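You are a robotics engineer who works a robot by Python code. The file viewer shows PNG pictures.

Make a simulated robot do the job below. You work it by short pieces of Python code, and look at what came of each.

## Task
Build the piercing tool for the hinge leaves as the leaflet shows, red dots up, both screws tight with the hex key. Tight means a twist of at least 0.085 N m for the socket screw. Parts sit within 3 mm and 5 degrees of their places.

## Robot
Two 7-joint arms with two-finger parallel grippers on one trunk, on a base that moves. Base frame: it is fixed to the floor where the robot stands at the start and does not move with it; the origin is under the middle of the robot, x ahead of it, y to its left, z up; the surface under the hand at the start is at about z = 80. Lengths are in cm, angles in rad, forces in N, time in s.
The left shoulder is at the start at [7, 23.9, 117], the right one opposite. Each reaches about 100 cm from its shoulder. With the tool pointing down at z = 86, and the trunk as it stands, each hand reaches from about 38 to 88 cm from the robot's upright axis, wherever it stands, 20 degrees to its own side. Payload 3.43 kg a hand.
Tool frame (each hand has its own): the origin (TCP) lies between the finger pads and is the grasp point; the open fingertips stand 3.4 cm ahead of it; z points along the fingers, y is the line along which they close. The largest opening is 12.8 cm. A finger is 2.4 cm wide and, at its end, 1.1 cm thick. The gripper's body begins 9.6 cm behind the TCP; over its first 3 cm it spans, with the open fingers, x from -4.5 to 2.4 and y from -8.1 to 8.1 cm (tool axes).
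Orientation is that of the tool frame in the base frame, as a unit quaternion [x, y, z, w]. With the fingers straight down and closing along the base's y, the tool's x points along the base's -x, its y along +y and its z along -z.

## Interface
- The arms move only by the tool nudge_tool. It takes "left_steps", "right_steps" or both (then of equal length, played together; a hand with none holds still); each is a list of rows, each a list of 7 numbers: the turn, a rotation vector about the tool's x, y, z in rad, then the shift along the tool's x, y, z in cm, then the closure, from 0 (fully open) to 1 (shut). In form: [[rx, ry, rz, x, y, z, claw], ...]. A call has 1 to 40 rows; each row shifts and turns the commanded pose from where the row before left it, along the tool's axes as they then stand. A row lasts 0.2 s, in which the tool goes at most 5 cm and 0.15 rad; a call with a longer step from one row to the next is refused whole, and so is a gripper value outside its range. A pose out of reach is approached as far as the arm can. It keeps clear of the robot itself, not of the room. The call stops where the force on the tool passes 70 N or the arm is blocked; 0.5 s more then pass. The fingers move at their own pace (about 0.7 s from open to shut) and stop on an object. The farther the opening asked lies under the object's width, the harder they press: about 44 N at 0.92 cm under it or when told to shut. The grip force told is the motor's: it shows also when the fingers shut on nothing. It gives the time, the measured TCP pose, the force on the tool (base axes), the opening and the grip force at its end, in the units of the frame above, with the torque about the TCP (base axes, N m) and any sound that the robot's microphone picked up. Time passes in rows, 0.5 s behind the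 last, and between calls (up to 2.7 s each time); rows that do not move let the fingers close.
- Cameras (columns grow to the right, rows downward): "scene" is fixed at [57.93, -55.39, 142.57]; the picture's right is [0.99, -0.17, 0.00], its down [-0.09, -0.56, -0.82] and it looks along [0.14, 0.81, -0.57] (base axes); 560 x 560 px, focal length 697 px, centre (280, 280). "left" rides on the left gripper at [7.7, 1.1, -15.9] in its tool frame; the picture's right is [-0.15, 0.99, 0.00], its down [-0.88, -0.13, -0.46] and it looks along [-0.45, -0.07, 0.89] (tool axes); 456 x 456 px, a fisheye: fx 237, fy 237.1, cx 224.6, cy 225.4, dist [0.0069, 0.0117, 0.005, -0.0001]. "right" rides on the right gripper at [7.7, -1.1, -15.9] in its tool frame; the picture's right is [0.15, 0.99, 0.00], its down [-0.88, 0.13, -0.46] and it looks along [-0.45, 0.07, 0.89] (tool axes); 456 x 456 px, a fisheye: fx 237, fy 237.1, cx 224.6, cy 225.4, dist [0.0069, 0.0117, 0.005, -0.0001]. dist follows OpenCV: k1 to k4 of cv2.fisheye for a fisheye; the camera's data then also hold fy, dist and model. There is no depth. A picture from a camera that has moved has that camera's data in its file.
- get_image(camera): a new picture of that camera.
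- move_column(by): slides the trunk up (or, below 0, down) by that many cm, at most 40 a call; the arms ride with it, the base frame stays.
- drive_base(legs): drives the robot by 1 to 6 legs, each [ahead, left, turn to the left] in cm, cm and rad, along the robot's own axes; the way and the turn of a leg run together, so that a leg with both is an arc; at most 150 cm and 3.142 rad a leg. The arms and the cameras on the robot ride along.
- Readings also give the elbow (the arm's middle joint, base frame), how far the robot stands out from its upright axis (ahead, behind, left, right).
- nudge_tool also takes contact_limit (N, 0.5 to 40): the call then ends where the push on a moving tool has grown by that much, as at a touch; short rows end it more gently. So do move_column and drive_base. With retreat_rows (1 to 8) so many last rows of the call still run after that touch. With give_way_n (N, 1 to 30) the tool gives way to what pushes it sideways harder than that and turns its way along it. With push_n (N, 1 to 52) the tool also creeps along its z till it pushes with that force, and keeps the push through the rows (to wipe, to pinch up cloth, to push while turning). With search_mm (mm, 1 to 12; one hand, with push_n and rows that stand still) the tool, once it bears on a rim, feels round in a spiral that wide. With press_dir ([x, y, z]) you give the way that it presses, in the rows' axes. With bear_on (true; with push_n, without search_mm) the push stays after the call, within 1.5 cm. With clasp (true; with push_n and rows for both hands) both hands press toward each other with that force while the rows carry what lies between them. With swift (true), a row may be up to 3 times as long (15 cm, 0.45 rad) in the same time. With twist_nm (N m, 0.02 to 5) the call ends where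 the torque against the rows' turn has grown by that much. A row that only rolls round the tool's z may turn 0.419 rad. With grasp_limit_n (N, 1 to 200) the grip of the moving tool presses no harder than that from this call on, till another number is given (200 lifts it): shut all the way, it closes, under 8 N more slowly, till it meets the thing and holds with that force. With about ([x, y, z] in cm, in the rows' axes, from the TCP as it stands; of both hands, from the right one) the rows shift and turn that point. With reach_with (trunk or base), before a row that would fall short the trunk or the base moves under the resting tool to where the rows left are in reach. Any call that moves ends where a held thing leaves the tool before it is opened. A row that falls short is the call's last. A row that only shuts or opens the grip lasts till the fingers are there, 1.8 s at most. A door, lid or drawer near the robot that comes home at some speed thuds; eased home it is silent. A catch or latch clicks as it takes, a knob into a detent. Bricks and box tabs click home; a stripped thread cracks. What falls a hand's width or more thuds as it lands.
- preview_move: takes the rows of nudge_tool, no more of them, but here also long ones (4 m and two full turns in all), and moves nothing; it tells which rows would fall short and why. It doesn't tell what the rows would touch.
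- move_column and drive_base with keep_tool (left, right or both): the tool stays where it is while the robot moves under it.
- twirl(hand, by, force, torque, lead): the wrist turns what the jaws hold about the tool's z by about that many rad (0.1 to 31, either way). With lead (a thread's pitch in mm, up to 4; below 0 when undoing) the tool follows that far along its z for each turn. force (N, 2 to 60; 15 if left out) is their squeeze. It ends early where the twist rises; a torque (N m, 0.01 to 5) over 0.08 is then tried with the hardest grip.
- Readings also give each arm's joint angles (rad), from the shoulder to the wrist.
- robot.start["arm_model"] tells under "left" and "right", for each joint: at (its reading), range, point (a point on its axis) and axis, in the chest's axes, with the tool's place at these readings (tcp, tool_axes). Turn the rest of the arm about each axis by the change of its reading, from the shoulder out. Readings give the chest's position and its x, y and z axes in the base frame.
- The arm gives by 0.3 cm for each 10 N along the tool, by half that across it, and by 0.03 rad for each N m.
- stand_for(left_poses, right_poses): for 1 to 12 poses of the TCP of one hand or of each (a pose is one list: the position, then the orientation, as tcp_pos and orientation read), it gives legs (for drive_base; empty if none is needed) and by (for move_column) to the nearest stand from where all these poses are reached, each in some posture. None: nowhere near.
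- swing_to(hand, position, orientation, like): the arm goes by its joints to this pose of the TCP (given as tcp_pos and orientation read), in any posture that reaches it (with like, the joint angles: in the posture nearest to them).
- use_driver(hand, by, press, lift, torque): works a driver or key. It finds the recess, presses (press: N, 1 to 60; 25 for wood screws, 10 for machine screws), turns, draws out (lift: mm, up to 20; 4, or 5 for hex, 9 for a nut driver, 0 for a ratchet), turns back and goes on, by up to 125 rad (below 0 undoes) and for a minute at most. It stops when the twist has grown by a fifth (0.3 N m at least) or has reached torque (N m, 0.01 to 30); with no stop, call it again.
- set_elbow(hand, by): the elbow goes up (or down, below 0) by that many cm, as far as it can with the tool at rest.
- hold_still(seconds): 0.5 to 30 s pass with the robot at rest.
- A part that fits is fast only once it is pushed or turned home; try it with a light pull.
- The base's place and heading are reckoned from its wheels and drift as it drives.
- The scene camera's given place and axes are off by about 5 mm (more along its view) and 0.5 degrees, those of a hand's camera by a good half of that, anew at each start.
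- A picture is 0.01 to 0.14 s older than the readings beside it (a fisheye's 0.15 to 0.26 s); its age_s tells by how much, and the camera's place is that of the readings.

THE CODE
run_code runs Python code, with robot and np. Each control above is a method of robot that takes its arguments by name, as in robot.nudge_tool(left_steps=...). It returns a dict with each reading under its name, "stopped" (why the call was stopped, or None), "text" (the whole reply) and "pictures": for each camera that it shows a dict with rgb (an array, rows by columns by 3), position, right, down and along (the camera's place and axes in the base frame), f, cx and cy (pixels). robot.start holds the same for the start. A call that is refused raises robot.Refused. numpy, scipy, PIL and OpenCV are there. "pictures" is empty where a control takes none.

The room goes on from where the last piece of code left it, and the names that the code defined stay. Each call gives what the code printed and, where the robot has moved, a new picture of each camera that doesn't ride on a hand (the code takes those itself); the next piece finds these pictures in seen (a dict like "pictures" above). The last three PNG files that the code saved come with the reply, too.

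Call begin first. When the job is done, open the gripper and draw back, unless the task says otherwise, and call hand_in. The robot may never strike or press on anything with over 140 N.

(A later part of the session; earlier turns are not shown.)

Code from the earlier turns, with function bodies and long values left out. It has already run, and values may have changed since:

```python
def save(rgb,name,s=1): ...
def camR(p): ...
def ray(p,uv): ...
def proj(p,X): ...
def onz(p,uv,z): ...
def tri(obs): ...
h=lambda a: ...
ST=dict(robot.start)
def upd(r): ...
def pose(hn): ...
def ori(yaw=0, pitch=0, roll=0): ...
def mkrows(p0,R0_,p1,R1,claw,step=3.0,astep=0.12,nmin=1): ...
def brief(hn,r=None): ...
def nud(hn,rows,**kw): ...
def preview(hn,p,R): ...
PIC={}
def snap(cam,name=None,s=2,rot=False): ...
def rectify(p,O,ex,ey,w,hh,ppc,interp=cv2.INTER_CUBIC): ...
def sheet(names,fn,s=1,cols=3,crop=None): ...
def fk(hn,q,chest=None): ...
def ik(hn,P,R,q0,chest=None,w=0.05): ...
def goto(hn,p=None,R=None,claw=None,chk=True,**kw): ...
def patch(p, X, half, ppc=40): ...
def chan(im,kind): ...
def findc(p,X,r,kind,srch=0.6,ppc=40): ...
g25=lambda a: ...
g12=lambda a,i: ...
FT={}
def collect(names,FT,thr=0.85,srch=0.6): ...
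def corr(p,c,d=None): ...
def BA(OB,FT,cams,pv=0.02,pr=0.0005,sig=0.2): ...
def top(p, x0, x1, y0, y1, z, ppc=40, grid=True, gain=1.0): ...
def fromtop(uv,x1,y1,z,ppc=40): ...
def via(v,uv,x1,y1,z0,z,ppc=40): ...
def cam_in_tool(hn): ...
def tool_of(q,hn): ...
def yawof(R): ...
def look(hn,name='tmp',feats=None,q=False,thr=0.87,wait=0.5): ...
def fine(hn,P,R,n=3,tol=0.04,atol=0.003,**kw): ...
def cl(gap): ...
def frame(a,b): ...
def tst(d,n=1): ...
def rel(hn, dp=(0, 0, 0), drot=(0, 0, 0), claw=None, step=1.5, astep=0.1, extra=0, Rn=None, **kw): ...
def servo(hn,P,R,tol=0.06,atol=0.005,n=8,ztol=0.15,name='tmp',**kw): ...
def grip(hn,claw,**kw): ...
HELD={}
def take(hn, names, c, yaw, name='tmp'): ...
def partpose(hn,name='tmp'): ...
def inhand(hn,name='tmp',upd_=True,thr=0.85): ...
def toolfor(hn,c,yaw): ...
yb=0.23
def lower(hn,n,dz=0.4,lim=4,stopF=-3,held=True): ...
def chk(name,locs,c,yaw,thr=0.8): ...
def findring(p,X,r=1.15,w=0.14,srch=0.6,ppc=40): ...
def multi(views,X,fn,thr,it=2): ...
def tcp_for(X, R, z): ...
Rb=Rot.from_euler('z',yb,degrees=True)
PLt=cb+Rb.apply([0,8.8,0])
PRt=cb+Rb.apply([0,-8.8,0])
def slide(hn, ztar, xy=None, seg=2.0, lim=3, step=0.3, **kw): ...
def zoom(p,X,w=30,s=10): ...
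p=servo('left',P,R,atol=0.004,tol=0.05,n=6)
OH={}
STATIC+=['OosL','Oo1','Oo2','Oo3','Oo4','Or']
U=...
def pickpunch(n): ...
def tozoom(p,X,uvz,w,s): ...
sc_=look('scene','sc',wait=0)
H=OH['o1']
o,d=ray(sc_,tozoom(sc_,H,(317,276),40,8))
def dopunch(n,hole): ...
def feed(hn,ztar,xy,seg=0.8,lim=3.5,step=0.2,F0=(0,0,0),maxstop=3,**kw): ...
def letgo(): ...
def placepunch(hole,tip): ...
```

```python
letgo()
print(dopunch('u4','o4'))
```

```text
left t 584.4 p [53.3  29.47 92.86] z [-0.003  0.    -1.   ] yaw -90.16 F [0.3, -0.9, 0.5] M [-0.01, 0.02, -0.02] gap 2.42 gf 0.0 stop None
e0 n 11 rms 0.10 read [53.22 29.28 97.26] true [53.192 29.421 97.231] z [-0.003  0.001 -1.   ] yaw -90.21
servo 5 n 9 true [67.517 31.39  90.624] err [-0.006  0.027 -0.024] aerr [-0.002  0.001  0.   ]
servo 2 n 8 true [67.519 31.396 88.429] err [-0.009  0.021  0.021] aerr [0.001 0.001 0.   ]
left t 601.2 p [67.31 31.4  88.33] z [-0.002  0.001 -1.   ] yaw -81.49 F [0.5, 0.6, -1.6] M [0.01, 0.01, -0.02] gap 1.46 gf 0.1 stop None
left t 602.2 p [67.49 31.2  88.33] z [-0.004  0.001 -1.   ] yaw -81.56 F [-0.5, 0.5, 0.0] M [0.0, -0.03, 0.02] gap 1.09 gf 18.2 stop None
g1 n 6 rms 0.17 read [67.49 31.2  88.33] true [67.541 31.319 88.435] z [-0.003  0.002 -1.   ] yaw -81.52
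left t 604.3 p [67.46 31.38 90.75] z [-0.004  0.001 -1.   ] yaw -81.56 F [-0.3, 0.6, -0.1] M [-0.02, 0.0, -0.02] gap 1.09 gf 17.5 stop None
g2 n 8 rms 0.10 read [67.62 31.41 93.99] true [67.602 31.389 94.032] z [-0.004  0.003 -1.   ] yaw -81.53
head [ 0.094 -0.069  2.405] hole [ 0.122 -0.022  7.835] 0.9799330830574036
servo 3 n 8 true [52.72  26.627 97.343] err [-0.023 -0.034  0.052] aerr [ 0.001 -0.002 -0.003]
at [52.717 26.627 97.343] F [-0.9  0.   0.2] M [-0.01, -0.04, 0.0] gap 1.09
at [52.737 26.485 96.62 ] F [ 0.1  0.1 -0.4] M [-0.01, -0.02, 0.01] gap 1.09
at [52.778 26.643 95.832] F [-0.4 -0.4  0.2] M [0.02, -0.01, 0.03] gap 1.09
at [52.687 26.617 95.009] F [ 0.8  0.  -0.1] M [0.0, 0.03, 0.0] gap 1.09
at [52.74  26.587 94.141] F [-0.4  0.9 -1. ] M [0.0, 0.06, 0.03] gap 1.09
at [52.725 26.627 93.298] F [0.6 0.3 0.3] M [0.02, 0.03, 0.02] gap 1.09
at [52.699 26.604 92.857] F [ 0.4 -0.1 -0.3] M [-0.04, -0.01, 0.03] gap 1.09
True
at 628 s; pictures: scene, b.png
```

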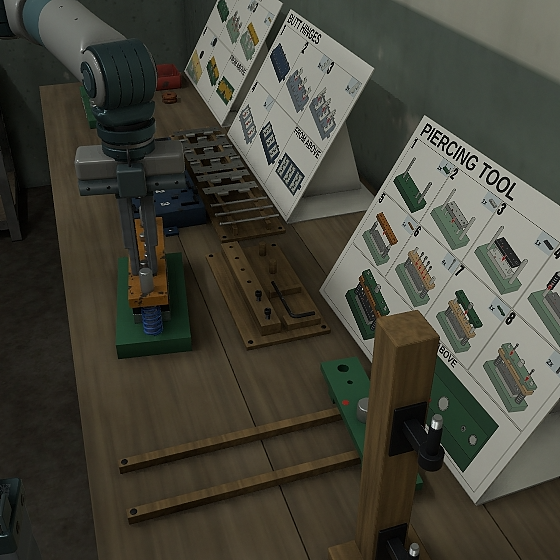

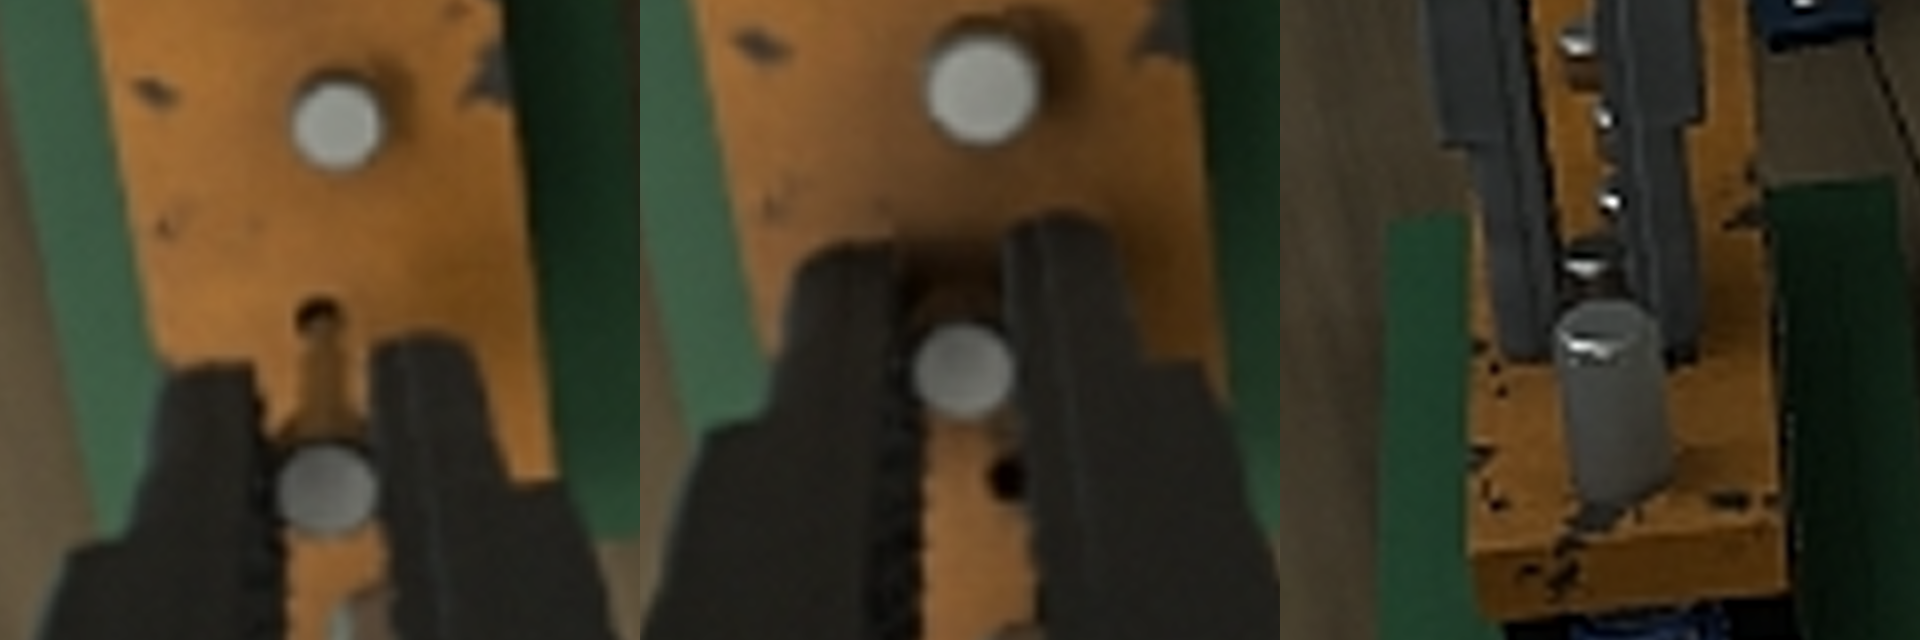

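```python
letgo()
rel('left',[0,0,6],step=2)
goto('left',[62,42,106],ori(-90))
goto('right',[44,-20,108],ori(-30,10))
goto('right',[44,0,104],ori(20,45))
preview('right',[44,24,96],ori(35,62))
goto('right',[44,15,99],ori(35,62))
goto('right',[44,24,95],ori(35,62),step=1.5)
print(ST['right_joint angles'],ST['right_elbow'])
p=look('right','v0')
save(p['rgb'][::-1,::-1].copy(),'a.png',2)
save(rectify(p,[52.9,44,95],[0,-1,0],[0,0,-1],26,16,50),'b.png')
```

```text
left t 629.0 p [52.68 26.54 92.82] z [-0.003 -0.    -1.   ] yaw -89.84 F [0.5, 0.4, 1.4] M [0.06, -0.04, -0.01] gap 2.4 gf 0.1 stop None
e0 n 9 rms 0.11 read [52.79 26.69 97.27] true [52.778 26.609 97.303] z [-0.001 -0.001 -1.   ] yaw -89.84
left t 634.9 p [ 61.88  41.87 106.17] z [ 0.001 -0.001 -1.   ] yaw -90.00 F [0.0, 0.7, -0.4] M [-0.04, -0.02, -0.02] gap 2.4 gf 0.1 stop None
right t 637.7 p [ 44.06 -19.99 107.68] z [ 0.149 -0.09  -0.985] yaw -30.04 F [1.2, 0.0, 0.0] M [-0.03, 0.0, -0.01] gap 12.75 gf 0.0 stop None
right t 639.9 p [ 44.09 -10.55 106.17] z [ 0.444  0.007 -0.896] yaw -6.89 F [-0.3, 0.9, 0.0] M [-0.01, 0.02, -0.02] gap 12.75 gf 0.0 stop None
t: 639.9
left_tcp_pos: [62.0, 41.92, 105.84]
left_orientation: [0.707, 0.707, 0.001, 0.001]
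left_wrist_force: [-0.4, 0.1, 0.5]
left_moment: [-0.02, 0.03, -0.02]
left_finger_gap: 2.4
left_gripper_force: 0.1
left_joint angles: [1.843, 0.99, -1.632, 1.587, 1.719, -1.73, -0.963]
left_elbow: [32.54, 58.11, 124.1]
right_tcp_pos: [44.09, -10.55, 106.17]
right_orientation: [0.066, 0.971, 0.019, 0.227]
right_wrist_force: [-0.3, 0.9, 0.0]
right_moment: [-0.01, 0.02, -0.02]
right_finger_gap: 12.75
right_gripper_force: 0.0
right_joint angles: [1.847, 0.532, -1.459, 2.519, -1.658, 1.705, -1.033]
right_elbow: [44.0, -42.88, 127.98]
right hand out of reach, approached as far as the arm can: row 5 (row 5: joint 4 at its end (1 is at the shoulder); short by 1.8 cm and 0.105 rad)
right joints allow a turn about the tool's z of: [4.014, -1.92]
trunk travel left (down, up): [-65.2, 28.8]
robot x, y, heading: [-0.01, 0.01, 0.003]
stands out: [68.5, 29.9, 65.5, 50.1]
chest position: [0.49, 0.13, 117.01]
chest axes: [[1.0, 0.0, -0.0039], [0.0, 1.0, -0.001], [0.0039, 0.001, 1.0]]
Traceback (most recent call last):
  File "code48", line 6, in <module>
    goto('right',[44,0,104],ori(20,45))
    ~~~~^^^^^^^^^^^^^^^^^^^^^^^^^^^^^^^
  File "code10", line 8, in goto
    print(r['text']); raise RuntimeError('fell short')
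                      ^^^^^^^^^^^^^^^^^^^^^^^^^^^^^^^^
RuntimeError: fell short
at 640 s; pictures: scene
```

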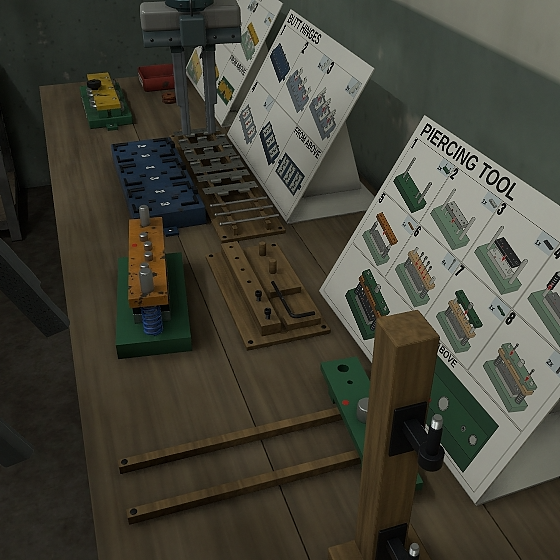

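```python
goto('right',[52,-2,106],ori(0,20))
q0=np.array(ST['right_joint angles'])
for P,y_,p_ in [([52,8,104],20,40),([48,18,101],35,55),([44,24,95],35,62),([46,21,96],50,62),([46,20,95],60,65),([44,26,95],30,55)]:
    q,er,mg=ik('right',np.array(P,float),ori(y_,p_),q0); print(P,y_,p_,q,round(er,2),round(mg,2),fk('right',q)[2][[3,5]].ravel()); q0=q
    preview('right',P,ori(y_,p_))
```

```text
right t 641.4 p [ 52.1  -1.7 106.2] z [ 0.347  0.003 -0.938] yaw 0.36 F [-0.2, 0.3, 0.4] M [-0.01, 0.0, 0.01] gap 12.75 gf 0.0 stop None
[52, 8, 104] 20 40 [ 1.753  0.192 -1.591  2.208 -2.112  1.555 -1.444] 0.0 0.31 [ 48.999 -28.963 124.729  37.748   2.814 122.083]
every row is in reach
[48, 18, 101] 35 55 [ 1.658  0.014 -1.721  2.245 -2.556  1.509 -1.406] 0.0 0.27 [ 49.779 -21.364 120.32   32.165   6.915 114.542]
every row is in reach
[44, 24, 95] 35 62 [ 1.523 -0.191 -1.879  2.159 -2.829  1.638 -1.283] 0.0 0.03 [ 48.4   -12.814 114.094  26.931  12.051 106.086]
every row is in reach
[46, 21, 96] 50 62 [ 1.415  0.08  -1.733  2.239 -2.852  1.317 -1.67 ] 0.74 0.01 [ 49.379 -24.203 109.861  32.89    5.248 107.847]
right hand would fall short: row 10 (row 10: joint 5 at its end (1 is at the shoulder); short by 0.7 cm and 0.035 rad; another posture of the arm reaches the last pose; with reach_with the robot looks for a place from which the rows are in reach)
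[46, 20, 95] 60 65 [ 0.964  0.202 -1.374  2.244 -2.852  1.167 -2.297] 0.0 0.01 [ 42.388 -29.446  93.272  35.308   1.476 104.979]
every row is in reach
[44, 26, 95] 30 55 [ 1.204 -0.218 -1.591  2.052 -2.852  1.814 -1.667] 0.0 0.01 [ 45.375 -11.512 102.243  27.26   16.336 108.542]
every row is in reach
at 641 s; pictures: scene
```

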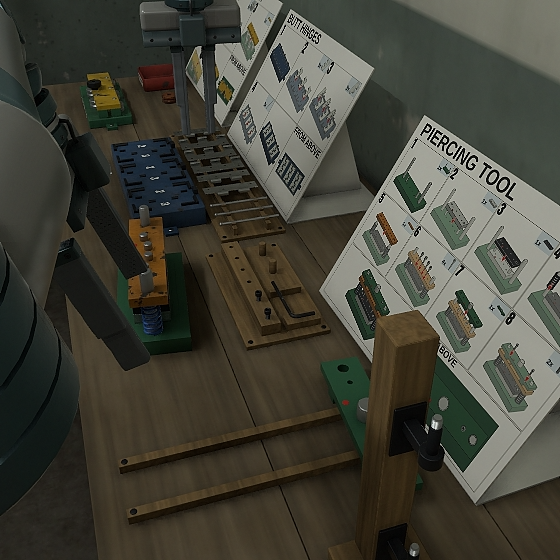

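```python
goto('right',[52,8,104],ori(20,40))
goto('right',[47,17,101],ori(33,55),step=2)
goto('right',[43,23.5,96.5],ori(33,61),step=1.5)
print(ST['right_joint angles'],ST['right_elbow'])
p=look('right','v0')
save(p['rgb'][::-1,::-1].copy(),'a.png',2)
save(rectify(p,[52.9,44,95],[0,-1,0],[0,0,-1],26,16,50),'b.png')
```

```text
right t 642.9 p [ 51.86   7.86 103.75] z [ 0.601  0.213 -0.77 ] yaw 19.67 F [0.6, -0.4, -0.2] M [0.02, -0.03, -0.02] gap 12.75 gf 0.0 stop None
right t 644.7 p [ 47.12  16.8  101.25] z [ 0.69   0.447 -0.57 ] yaw 32.93 F [0.6, -0.3, -0.2] M [0.01, 0.02, 0.02] gap 12.75 gf 0.0 stop None
right t 646.7 p [43.17 23.33 96.32] z [ 0.734  0.476 -0.485] yaw 33.06 F [-0.3, 0.3, 0.3] M [0.02, 0.02, -0.02] gap 12.75 gf 0.0 stop None
[1.585, -0.218, -1.861, 2.203, -2.745, 1.702, -1.218] [47.8, -11.55, 116.54]
v0 n 0 rms 0.00 read [43.16 23.35 96.31] true [43.153 23.355 96.331] z [ 0.732  0.478 -0.485] yaw 33.26
at 647 s; pictures: scene, a.png, b.png
```

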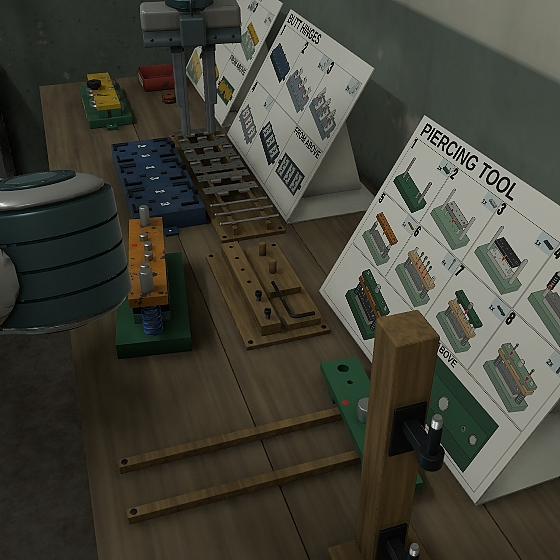

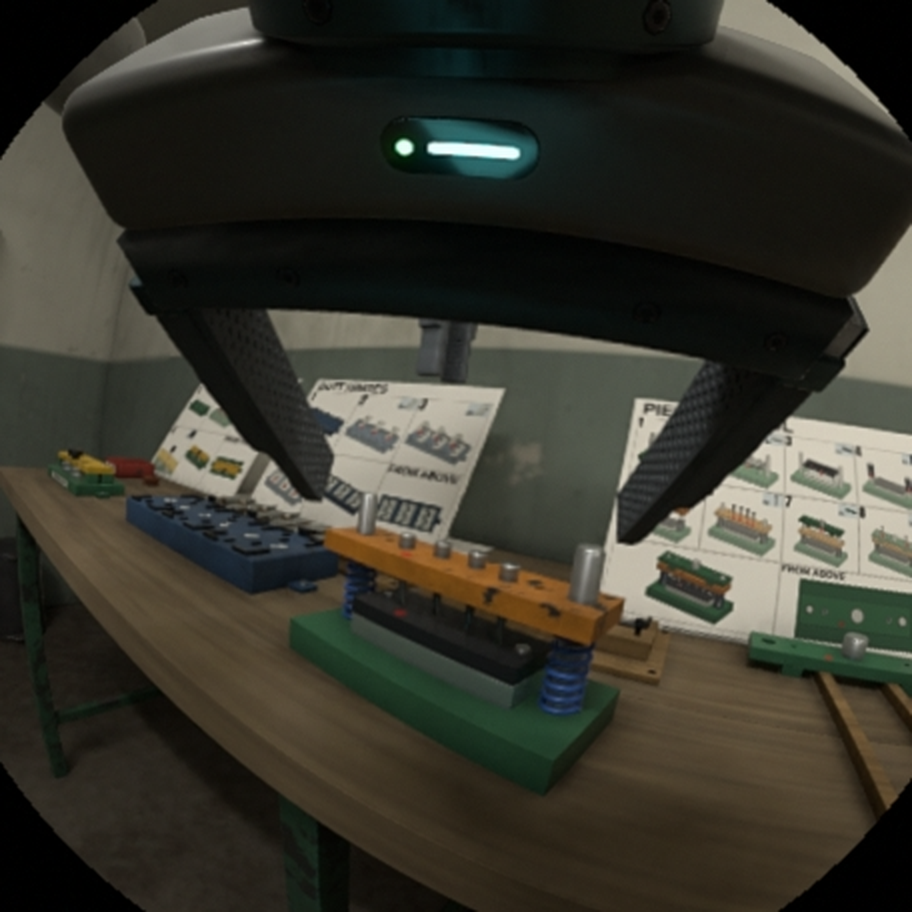

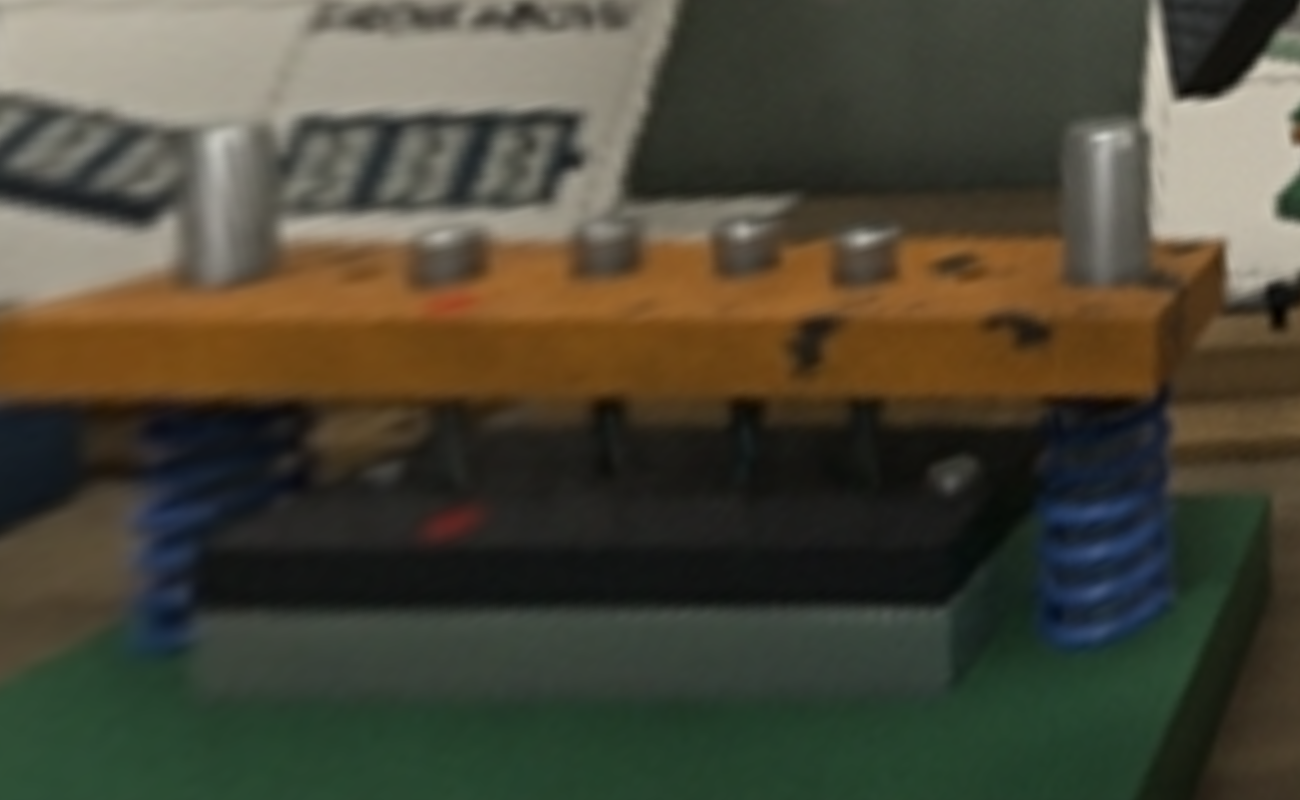

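```python
def right_park():
    goto('right',[47,17,102],ori(33,55),step=2,q=True)
    goto('right',[52,5,106],ori(15,35),q=True)
    goto('right',[50,-20,112],ori(0,5),q=True)
    goto('right',[42,-36,110],ori(0,0))
right_park()
cg,yg=frame('gsL','gsR'); print(cg,yg,frame('gL','gR'))
R=ori(yg-90)
goto('left',[72,15,100],R,claw=cl(6.7))
goto('left',tcp_for(cg,R,96),R)
look('left','h0')
goto('left',tcp_for(cg,R,89),R,step=1.5)
p=servo('left',tcp_for(cg,R,88.5),R,atol=0.004); print([o[1] for o in p['ob']])
save(PIC['tmp']['rgb'],'a.png',2)
```

```text
right t 655.3 p [ 42.14 -36.06 110.06] z [ 0.     0.002 -1.   ] yaw -0.11 F [-0.3, 1.6, 0.1] M [0.0, -0.01, 0.0] gap 12.75 gf 0.1 stop None
[77.514  1.479 82.294] 4.476363433401707 (array([77.505,  1.479, 82.284]), np.float64(4.483643103622213))
left t 658.0 p [ 71.78  15.14 100.32] z [ 0.  0. -1.] yaw -86.11 F [-1.0, -0.4, 0.1] M [-0.01, -0.01, 0.04] gap 6.65 gf 0.1 stop None
left t 660.1 p [77.8   1.33 95.79] z [ 0.  0. -1.] yaw -85.06 F [-0.5, 0.1, 0.2] M [0.0, -0.02, -0.06] gap 6.65 gf 0.0 stop None
h0 n 7 rms 0.09 read [77.81  1.37 95.8 ] true [77.783  1.303 95.947] z [ 0.001  0.001 -1.   ] yaw -85.06
left t 662.1 p [77.66  1.63 89.  ] z [-0.006  0.003 -1.   ] yaw -85.46 F [-0.2, 0.6, 1.4] M [-0.03, -0.01, -0.02] gap 6.65 gf 0.0 stop None
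servo 1 n 6 true [77.547  1.477 88.577] err [ 0.027  0.006 -0.077] aerr [-0.003 -0.001  0.001]
['rk2', 'gL', 'gR', 'gsL', 'gsR', 'r4']
at 664 s; pictures: scene, a.png
```

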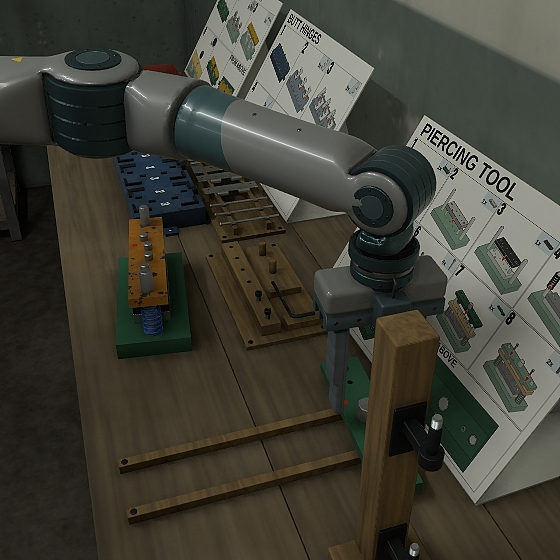

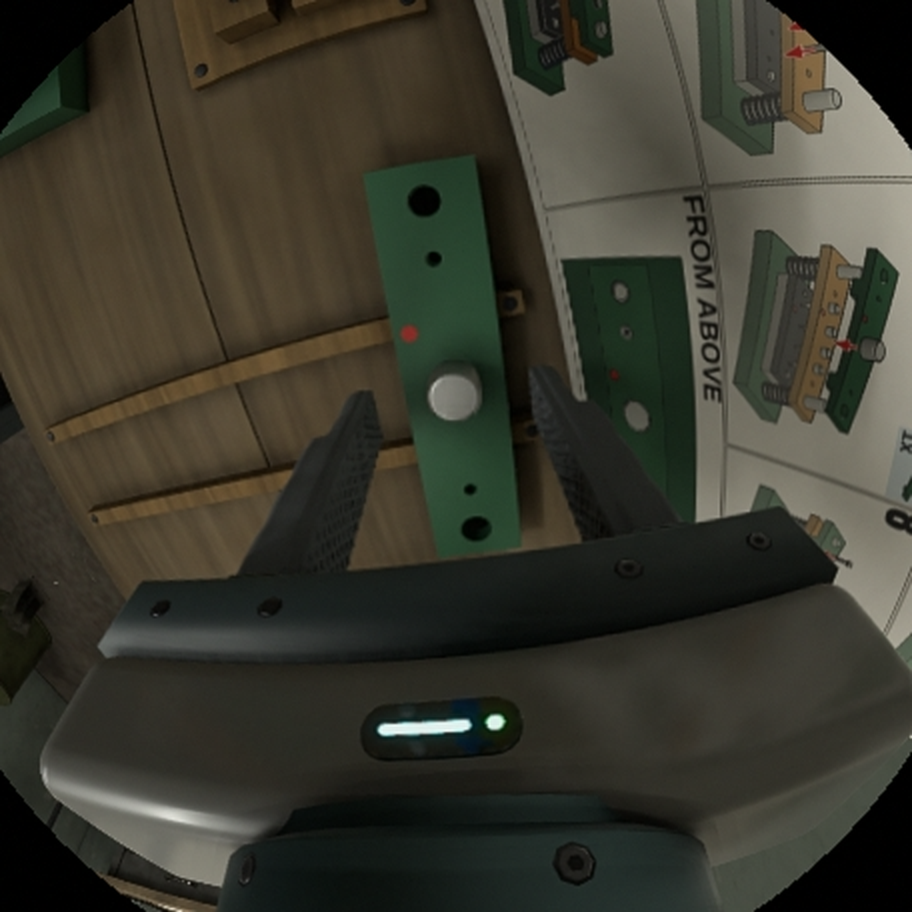

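```python
r=rel('left',[0,0,-3.9],step=0.6,contact_limit=5); brief('left'); assert not r['stopped']
servo('left',tcp_for(cg,R,84.62),R,atol=0.005,ztol=0.08)
take('left',['gL','gR','gsL','gsR','r4'],cg,yg)
grip('left',cl(5.25),grasp_limit_n=200); grip('left',1.0)
rel('left',[0,0,2],step=0.5); brief('left')
rel('left',[-1,0,5],step=1); 
look('left'); inhand('left'); brief('left')
save(PIC['tmp']['rgb'],'b.png',2)
```

```text
left t 665.8 p [77.54  1.35 84.55] z [-0.003  0.003 -1.   ] yaw -85.46 F [0.6, 0.5, 0.5] M [0.0, 0.0, 0.01] gap 6.65 gf 0.0 stop None
servo 2 n 5 true [77.548  1.464 84.667] err [ 0.025  0.02  -0.047] aerr [-0.003 -0.     0.001]
left t 669.1 p [77.54  1.48 84.66] z [-0.006  0.003 -1.   ] yaw -85.46 F [-0.1, 0.1, 0.4] M [0.02, 0.02, -0.01] gap 5.23 gf 0.1 stop None
left t 670.1 p [77.53  1.44 84.65] z [ 0.001  0.004 -1.   ] yaw -85.70 F [1.0, -0.9, 0.2] M [0.35, -0.04, 0.02] gap 4.99 gf 44.1 stop None
left t 671.8 p [77.65  1.56 86.42] z [-0.002  0.004 -1.   ] yaw -85.54 F [0.4, 0.2, -11.0] M [0.01, -0.01, 0.0] gap 4.98 gf 43.6 stop None
tmp n 2 rms 0.04 read [76.39  1.57 91.52] true [76.398  1.564 91.544] z [-0.003  0.003 -1.   ] yaw -85.46
inhand n ['gsR', 'r4'] rms 0.00 shift [-0.038  0.019 -0.026] [ 0.14   0.005 -0.069] in tool [ 0.033 -0.069  2.399] part [76.319  1.6   89.145] [0.185 0.169 4.505]
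left t 674.1 p [76.39  1.57 91.52] z [-0.002  0.004 -1.   ] yaw -85.54 F [0.3, 0.3, -12.7] M [-0.02, 0.03, 0.03] gap 4.98 gf 44.1 stop None
at 674 s; pictures: scene, b.png
```

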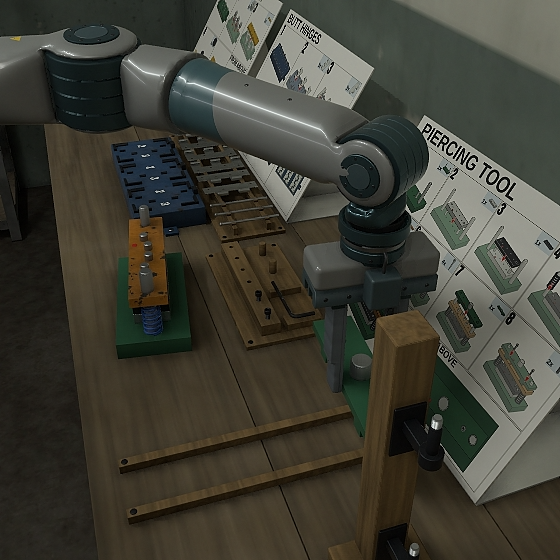

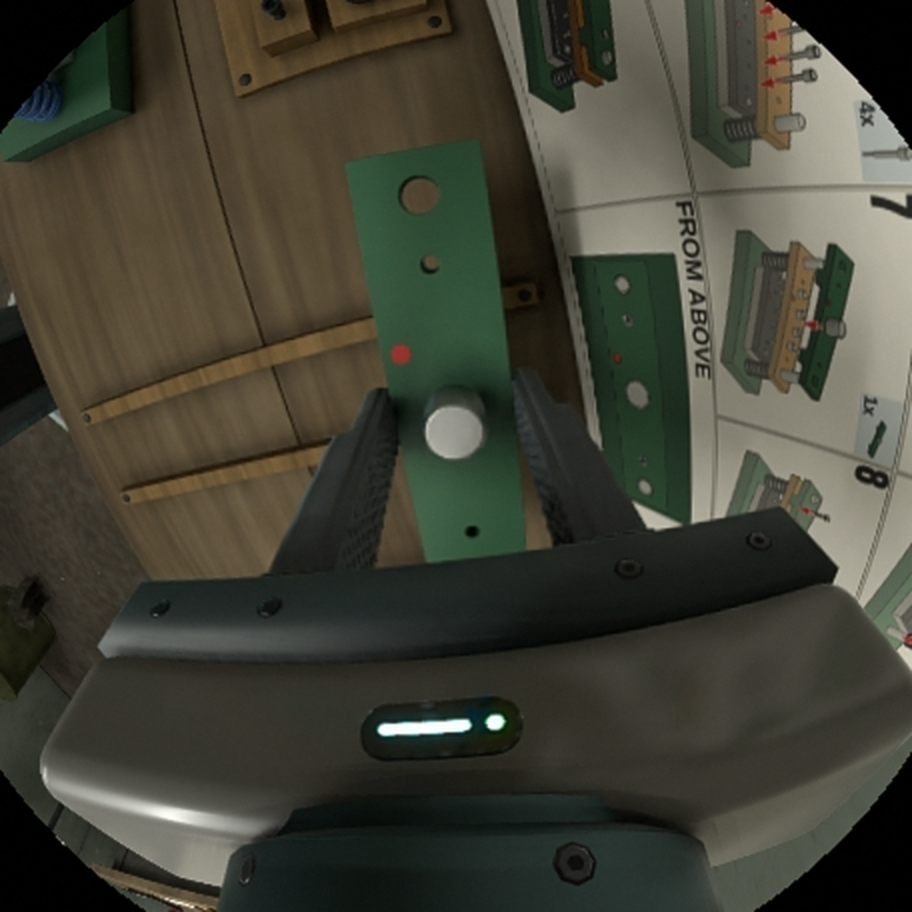

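```python
cO=np.mean([OH['o%d'%i] for i in range(1,5)],0); print(cO)
for n in ['OosL','Or']: STATIC.remove(n)
P,R=toolfor('left',[cO[0],cO[1],97],yb)
rel('left',[-1,0,8],step=1.5)
goto('left',P,R,step=2)
servo('left',P,R,tol=0.12,atol=0.005); inhand('left')
P,R=toolfor('left',[cO[0],cO[1],92.2+1.27+0.45],yb)
r=rel('left',P-PIC['tmp']['true'][0],step=0.5,contact_limit=4); brief('left')
look('left'); inhand('left')
P,R=toolfor('left',[cO[0],cO[1],92.2+1.27+0.35],yb)
p=servo('left',P,R,atol=0.004,tol=0.045,n=10); inhand('left'); print([o[1] for o in p['ob']])
save(PIC['tmp']['rgb'],'a.png',2)
sc_=look('scene','sc',wait=0)
sheet([zoom(p,[PLt[0],PLt[1],93]),zoom(sc_,[PRt[0],PRt[1],92.5])],'b.png',1,2)
```

```text
[52.925 30.819 89.21 ]
left t 680.8 p [53.02 30.7  99.1 ] z [-0.006 -0.003 -1.   ] yaw -89.92 F [0.6, -0.5, -11.5] M [-0.02, 0.0, -0.03] gap 4.98 gf 44.1 stop None
servo 2 n 4 true [53.032 30.744 99.417] err [-0.037  0.042 -0.018] aerr [-0.002  0.002  0.003]
inhand n ['gsR', 'r4'] rms 0.00 shift [ 0.003 -0.003 -0.003] [ 0.016  0.    -0.015] in tool [ 0.029 -0.067  2.402] part [52.97  30.779 97.015] [ 0.141 -0.115  0.066]
left t 685.6 p [52.85 30.95 96.56] z [-0.001  0.001 -1.   ] yaw -89.84 F [-0.3, 0.4, -11.2] M [0.0, 0.01, 0.01] gap 4.98 gf 44.0 stop None
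tmp n 5 rms 0.13 read [52.85 30.95 96.56] true [52.898 30.796 96.521] z [ 0.001  0.002 -1.   ] yaw -89.87
inhand n ['gL', 'gsL', 'gsR', 'r4'] rms 0.04 shift [0.006 0.    0.001] [ 0.002  0.023 -0.01 ] in tool [ 0.03  -0.061  2.401] part [52.841 30.83  94.12 ] [ 0.125 -0.059  0.062]
servo 4 n 5 true [52.985 30.802 96.257] err [-0.    -0.013 -0.036] aerr [-0.001 -0.003  0.003]
inhand n ['gL', 'gsL', 'gsR', 'r4'] rms 0.04 shift [-0.002 -0.003 -0.006] [-0.037  0.013  0.019] in tool [ 0.027 -0.063  2.407] part [52.917 30.83  93.85 ] [-0.006  0.161  0.077]
['rk1', 'rk2', 'rk3', 'rk5', 'rk6']
at 691 s; pictures: scene, a.png, b.png
```

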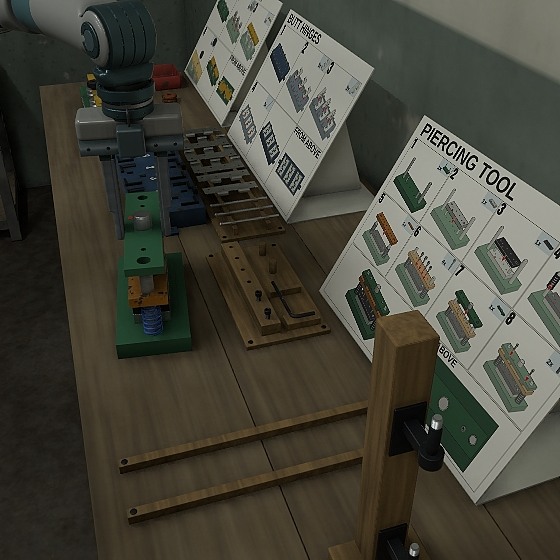

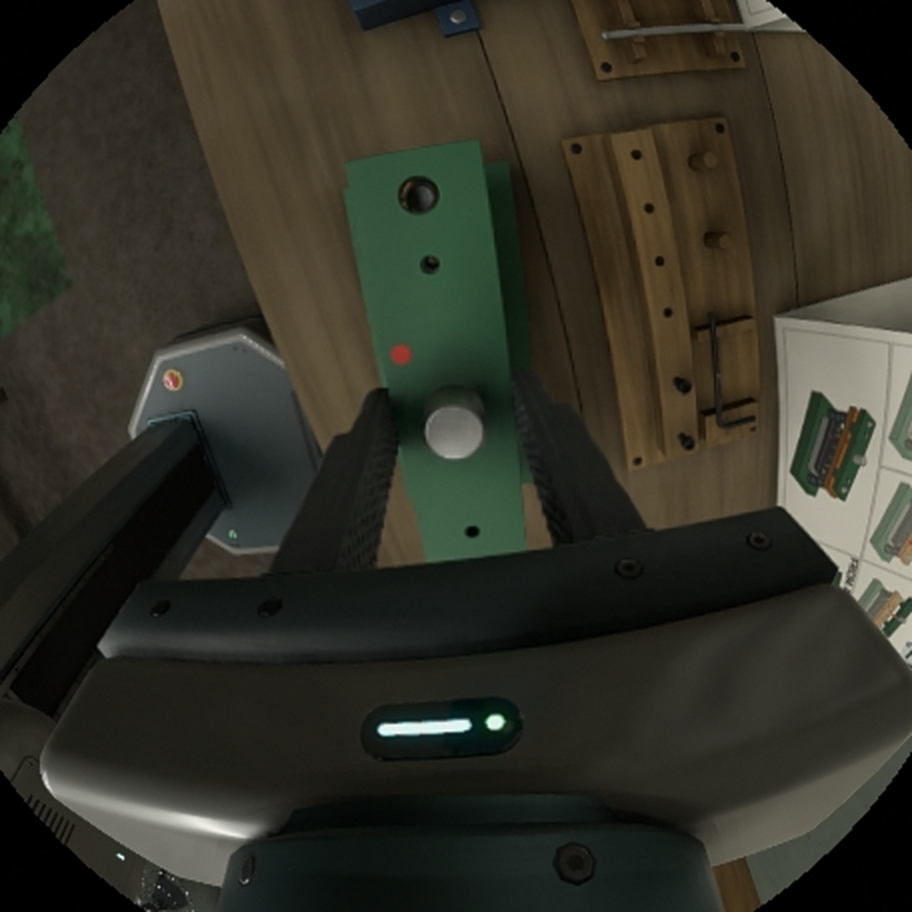

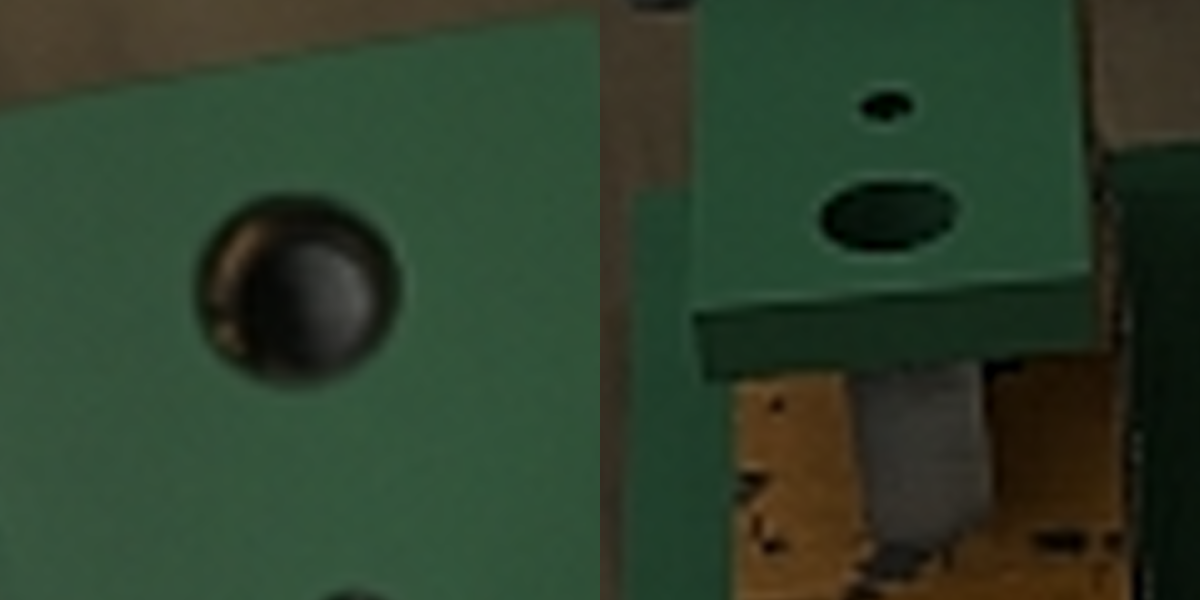

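```python
P,R=toolfor('left',[cO[0],cO[1],91.9],yb)
feed('left',P[2],P,seg=0.4,lim=5,F0=(0,0,-11.6))
print(partpose('left')[0],np.degrees(partpose('left')[1].as_rotvec()))
save(PIC['tmp']['rgb'],'a.png',2)
```

```text
at [52.979 30.801 96.254] F [-0.3 -0.8 -0.1] M [0.0, 0.01, -0.02] gap 4.98
at [53.041 30.77  95.961] F [ 0.3  0.4 -0.8] M [-0.03, -0.04, 0.02] gap 4.98
at [53.032 30.793 95.452] F [-1.2 -0.1 -1.2] M [0.02, 0.02, 0.0] gap 4.98
at [52.941 30.789 95.141] F [ 0.7 -1.3 -0.7] M [-0.08, 0.01, 0.03] gap 4.98
at [52.945 30.721 94.639] F [ 0.1  0.4 -0.3] M [-0.02, -0.03, 0.02] gap 4.98
at [52.922 30.756 94.411] F [ 1.1 -1.3 -0.1] M [-0.01, -0.08, 0.1] gap 4.98
at [52.925 30.767 94.415] F [ 2.   0.1 -0.1] M [-0.08, -0.06, 0.11] gap 4.98
at [52.958 30.802 94.272] F [ 0.  -1.7  0.1] M [-0.12, 0.01, -0.02] gap 4.98
[52.89  30.829 91.865] [-0.045  0.144  0.032]
at 703 s; pictures: scene, a.png
```

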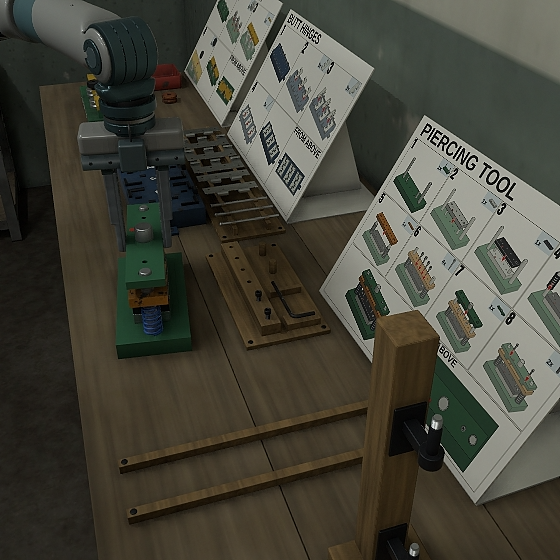

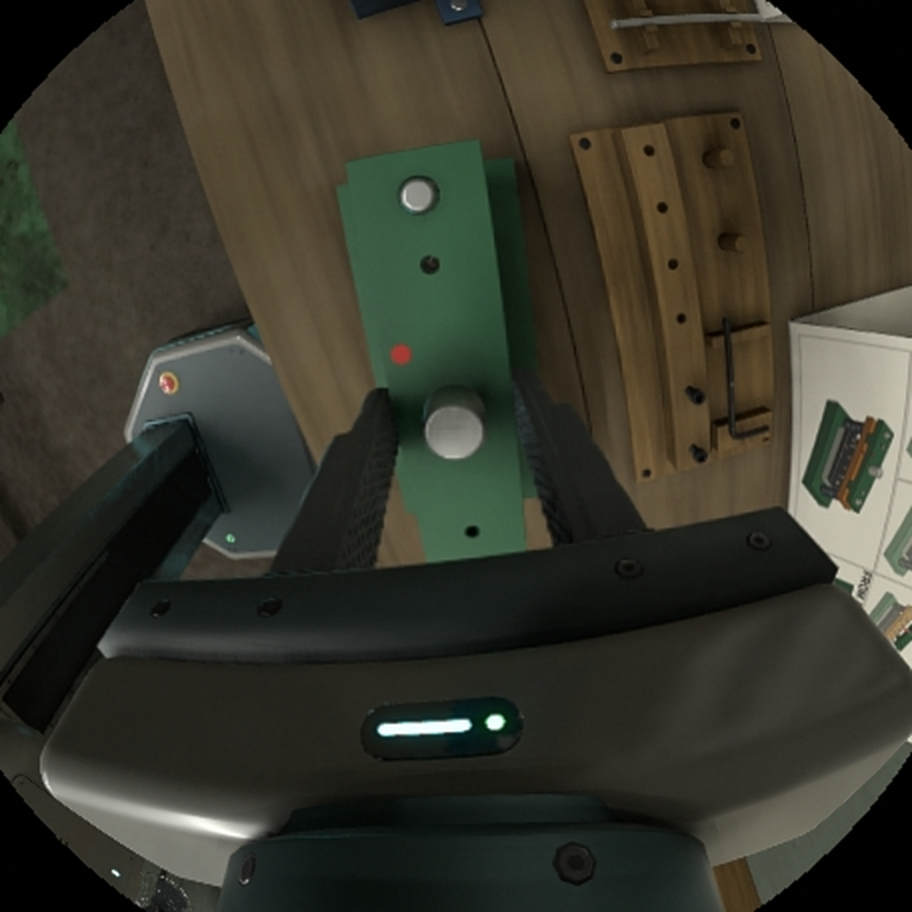

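```python
rel('left',[0.03,0,0],[0,0,0.002])
lower('left',5,dz=0.25,stopF=-3,lim=8)
print(np.degrees(partpose('left')[1].as_rotvec()))
```

```text
true [53.014 30.785 94.056] part [52.936 30.818 91.65 ] F [-3.6, -1.0, -10.5] M [0.02, 0.09, 0.09] None
true [53.005 30.781 93.925] part [52.937 30.822 91.518] F [-5.2, 0.0, -5.8] M [0.15, -0.03, 0.09] None
true [53.003 30.778 93.923] part [52.937 30.82  91.516] F [-5.6, 3.6, -0.8] M [0.13, 0.06, 0.09] None
[0.316 0.111 0.227]
at 709 s; pictures: scene
```

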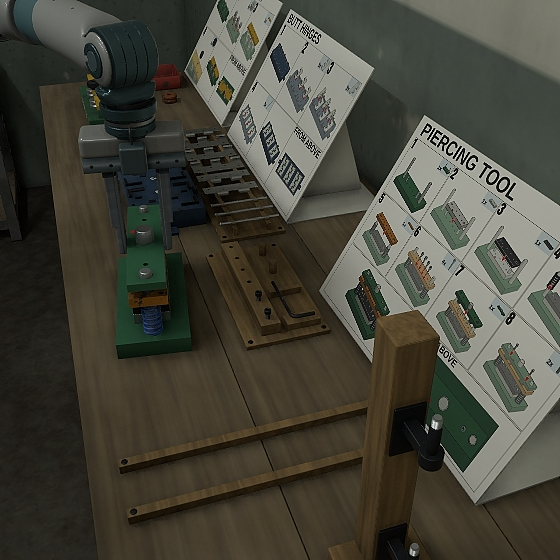

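```python
rel('left',[-0.07,0.04,0],extra=3); brief('left')
grip('left',cl(6.6))
rel('left',[0,0,5.5],step=1,contact_limit=6); brief('left')
GLOC=HELD['left']['loc']
for i,n in enumerate(['u1','u2','u3','u4']): FT['ru%d'%(i+1)]=[np.r_[U[n][:2],82.42],.3,'dark']
R=ori(-90)
def camover(X,R,z): 
    c=R.apply(cam_in_tool('left')[0]); return np.array([X[0]-c[0],X[1]-c[1],z])
for n,P,R_ in [('f0',camover([52.91,36.92],R,99),R),('f1',camover([52.96,24.72],R,99),R),('f2',[60,31,99],ori(0)),('f3',[64,25,99],ori(-81.5))]:
    goto('left',P,R_); look('left',n)
FV=['f0','f1','f2','f3']
GH={}
for n in ['gsL','gsR','r4']:
    GH[n]=multi(FV,np.array([cO[0],cO[1],91.5])+Rb.apply(GLOC[n]),lambda p,X:findc(p,X,FT[n][1],FT[n][2],.35),.85)
for i in range(1,5):
    FT['ru%d'%i][0]=multi(FV+['g2'],FT['ru%d'%i][0],lambda p,X:findc(p,X,.3,'dark',.35),.9)
z_=lambda p,X:np.clip(zoom(p,X,15,20).astype(float)*2.2,0,255).astype(np.uint8)
sheet([z_(PIC['f0'],GH['gsL']),z_(PIC['f1'],GH['gsR'])],'b.png',1,2)
save(PIC['f3']['rgb'],'a.png',2)
```

```text
left t 709.6 p [53.06 30.74 93.74] z [-0.001  0.004 -1.   ] yaw -89.68 F [-3.3, -0.3, -1.2] M [0.17, 0.09, 0.09] gap 4.98 gf 44.2 stop None
left t 711.8 p [53.07 30.74 93.79] z [-0.003  0.006 -1.   ] yaw -89.51 F [-0.3, 0.5, 0.3] M [-0.03, -0.01, 0.02] gap 6.59 gf 0.1 stop None
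left t 715.5 p [52.95 30.71 98.95] z [-0.001 -0.004 -1.   ] yaw -89.76 F [-0.3, 0.1, -1.2] M [0.01, 0.0, 0.01] gap 6.59 gf 0.1 stop None
left t 716.1 p [52.26 29.45 98.83] z [ 0.    -0.003 -1.   ] yaw -89.76 F [-0.5, -0.4, 0.1] M [0.05, 0.03, 0.0] gap 6.59 gf 0.0 stop None
f0 n 6 rms 0.05 read [52.26 29.47 98.86] true [52.251 29.545 98.894] z [ 0.001 -0.002 -1.   ] yaw -89.67
left t 718.2 p [52.26 17.31 99.  ] z [ 0.     0.008 -1.   ] yaw -90.00 F [0.6, -0.2, 0.8] M [-0.01, 0.04, 0.0] gap 6.59 gf 0.0 stop None
f1 n 3 rms 0.07 read [52.28 17.32 98.98] true [52.314 17.429 99.007] z [-0.001  0.005 -1.   ] yaw -90.22
left t 722.1 p [59.75 31.12 99.3 ] z [ 0.002 -0.004 -1.   ] yaw -0.23 F [0.1, 0.0, -0.2] M [0.02, 0.04, -0.01] gap 6.59 gf 0.1 stop None
f2 n 5 rms 0.07 read [59.73 31.12 99.27] true [59.708 31.187 99.177] z [ 0.002 -0.003 -1.   ] yaw -0.17
left t 725.5 p [64.09 25.11 98.84] z [ 0.003  0.    -1.   ] yaw -81.24 F [-0.1, -0.2, 0.6] M [-0.06, 0.0, 0.01] gap 6.59 gf 0.2 stop None
f3 n 8 rms 0.10 read [64.1  25.1  98.83] true [64.122 25.044 98.9  ] z [ 0.006 -0.    -1.   ] yaw -81.21
[52.912 36.917 91.476] [('f0', 0.93, 0.0), ('f2', 0.99, 0.1), ('f3', 0.99, 0.1)]
[52.967 24.715 91.462] [('f0', 0.99, 0.1), ('f1', 0.98, 0.2), ('f2', 0.99, 0.1), ('f3', 0.99, 0.2)]
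[51.244 33.608 91.514] [('f0', 0.99, 0.2), ('f1', 0.99, 0.4), ('f2', 0.99, 0.1), ('f3', 0.98, 0.1)]
[65.94  41.836 82.467] [('f0', 0.97, 0.0), ('f2', 0.96, 0.1), ('f3', 0.98, 0.1), ('g2', 0.98, 0.1)]
[66.473 38.37  82.425] [('f0', 0.98, 0.1), ('f1', 0.97, 0.3), ('f3', 0.97, 0.2), ('g2', 0.98, 0.1)]
[66.982 34.901 82.442] [('f0', 0.98, 0.2), ('f1', 0.96, 0.2), ('f2', 0.97, 0.1), ('f3', 0.98, 0.2), ('g2', 0.98, 0.2)]
[67.492 31.438 82.442] [('f0', 0.98, 0.1), ('f1', 0.97, 0.1), ('f2', 0.97, 0.1), ('f3', 0.98, 0.1), ('g2', 0.98, 0.2)]
at 726 s; pictures: scene, b.png, a.png
```

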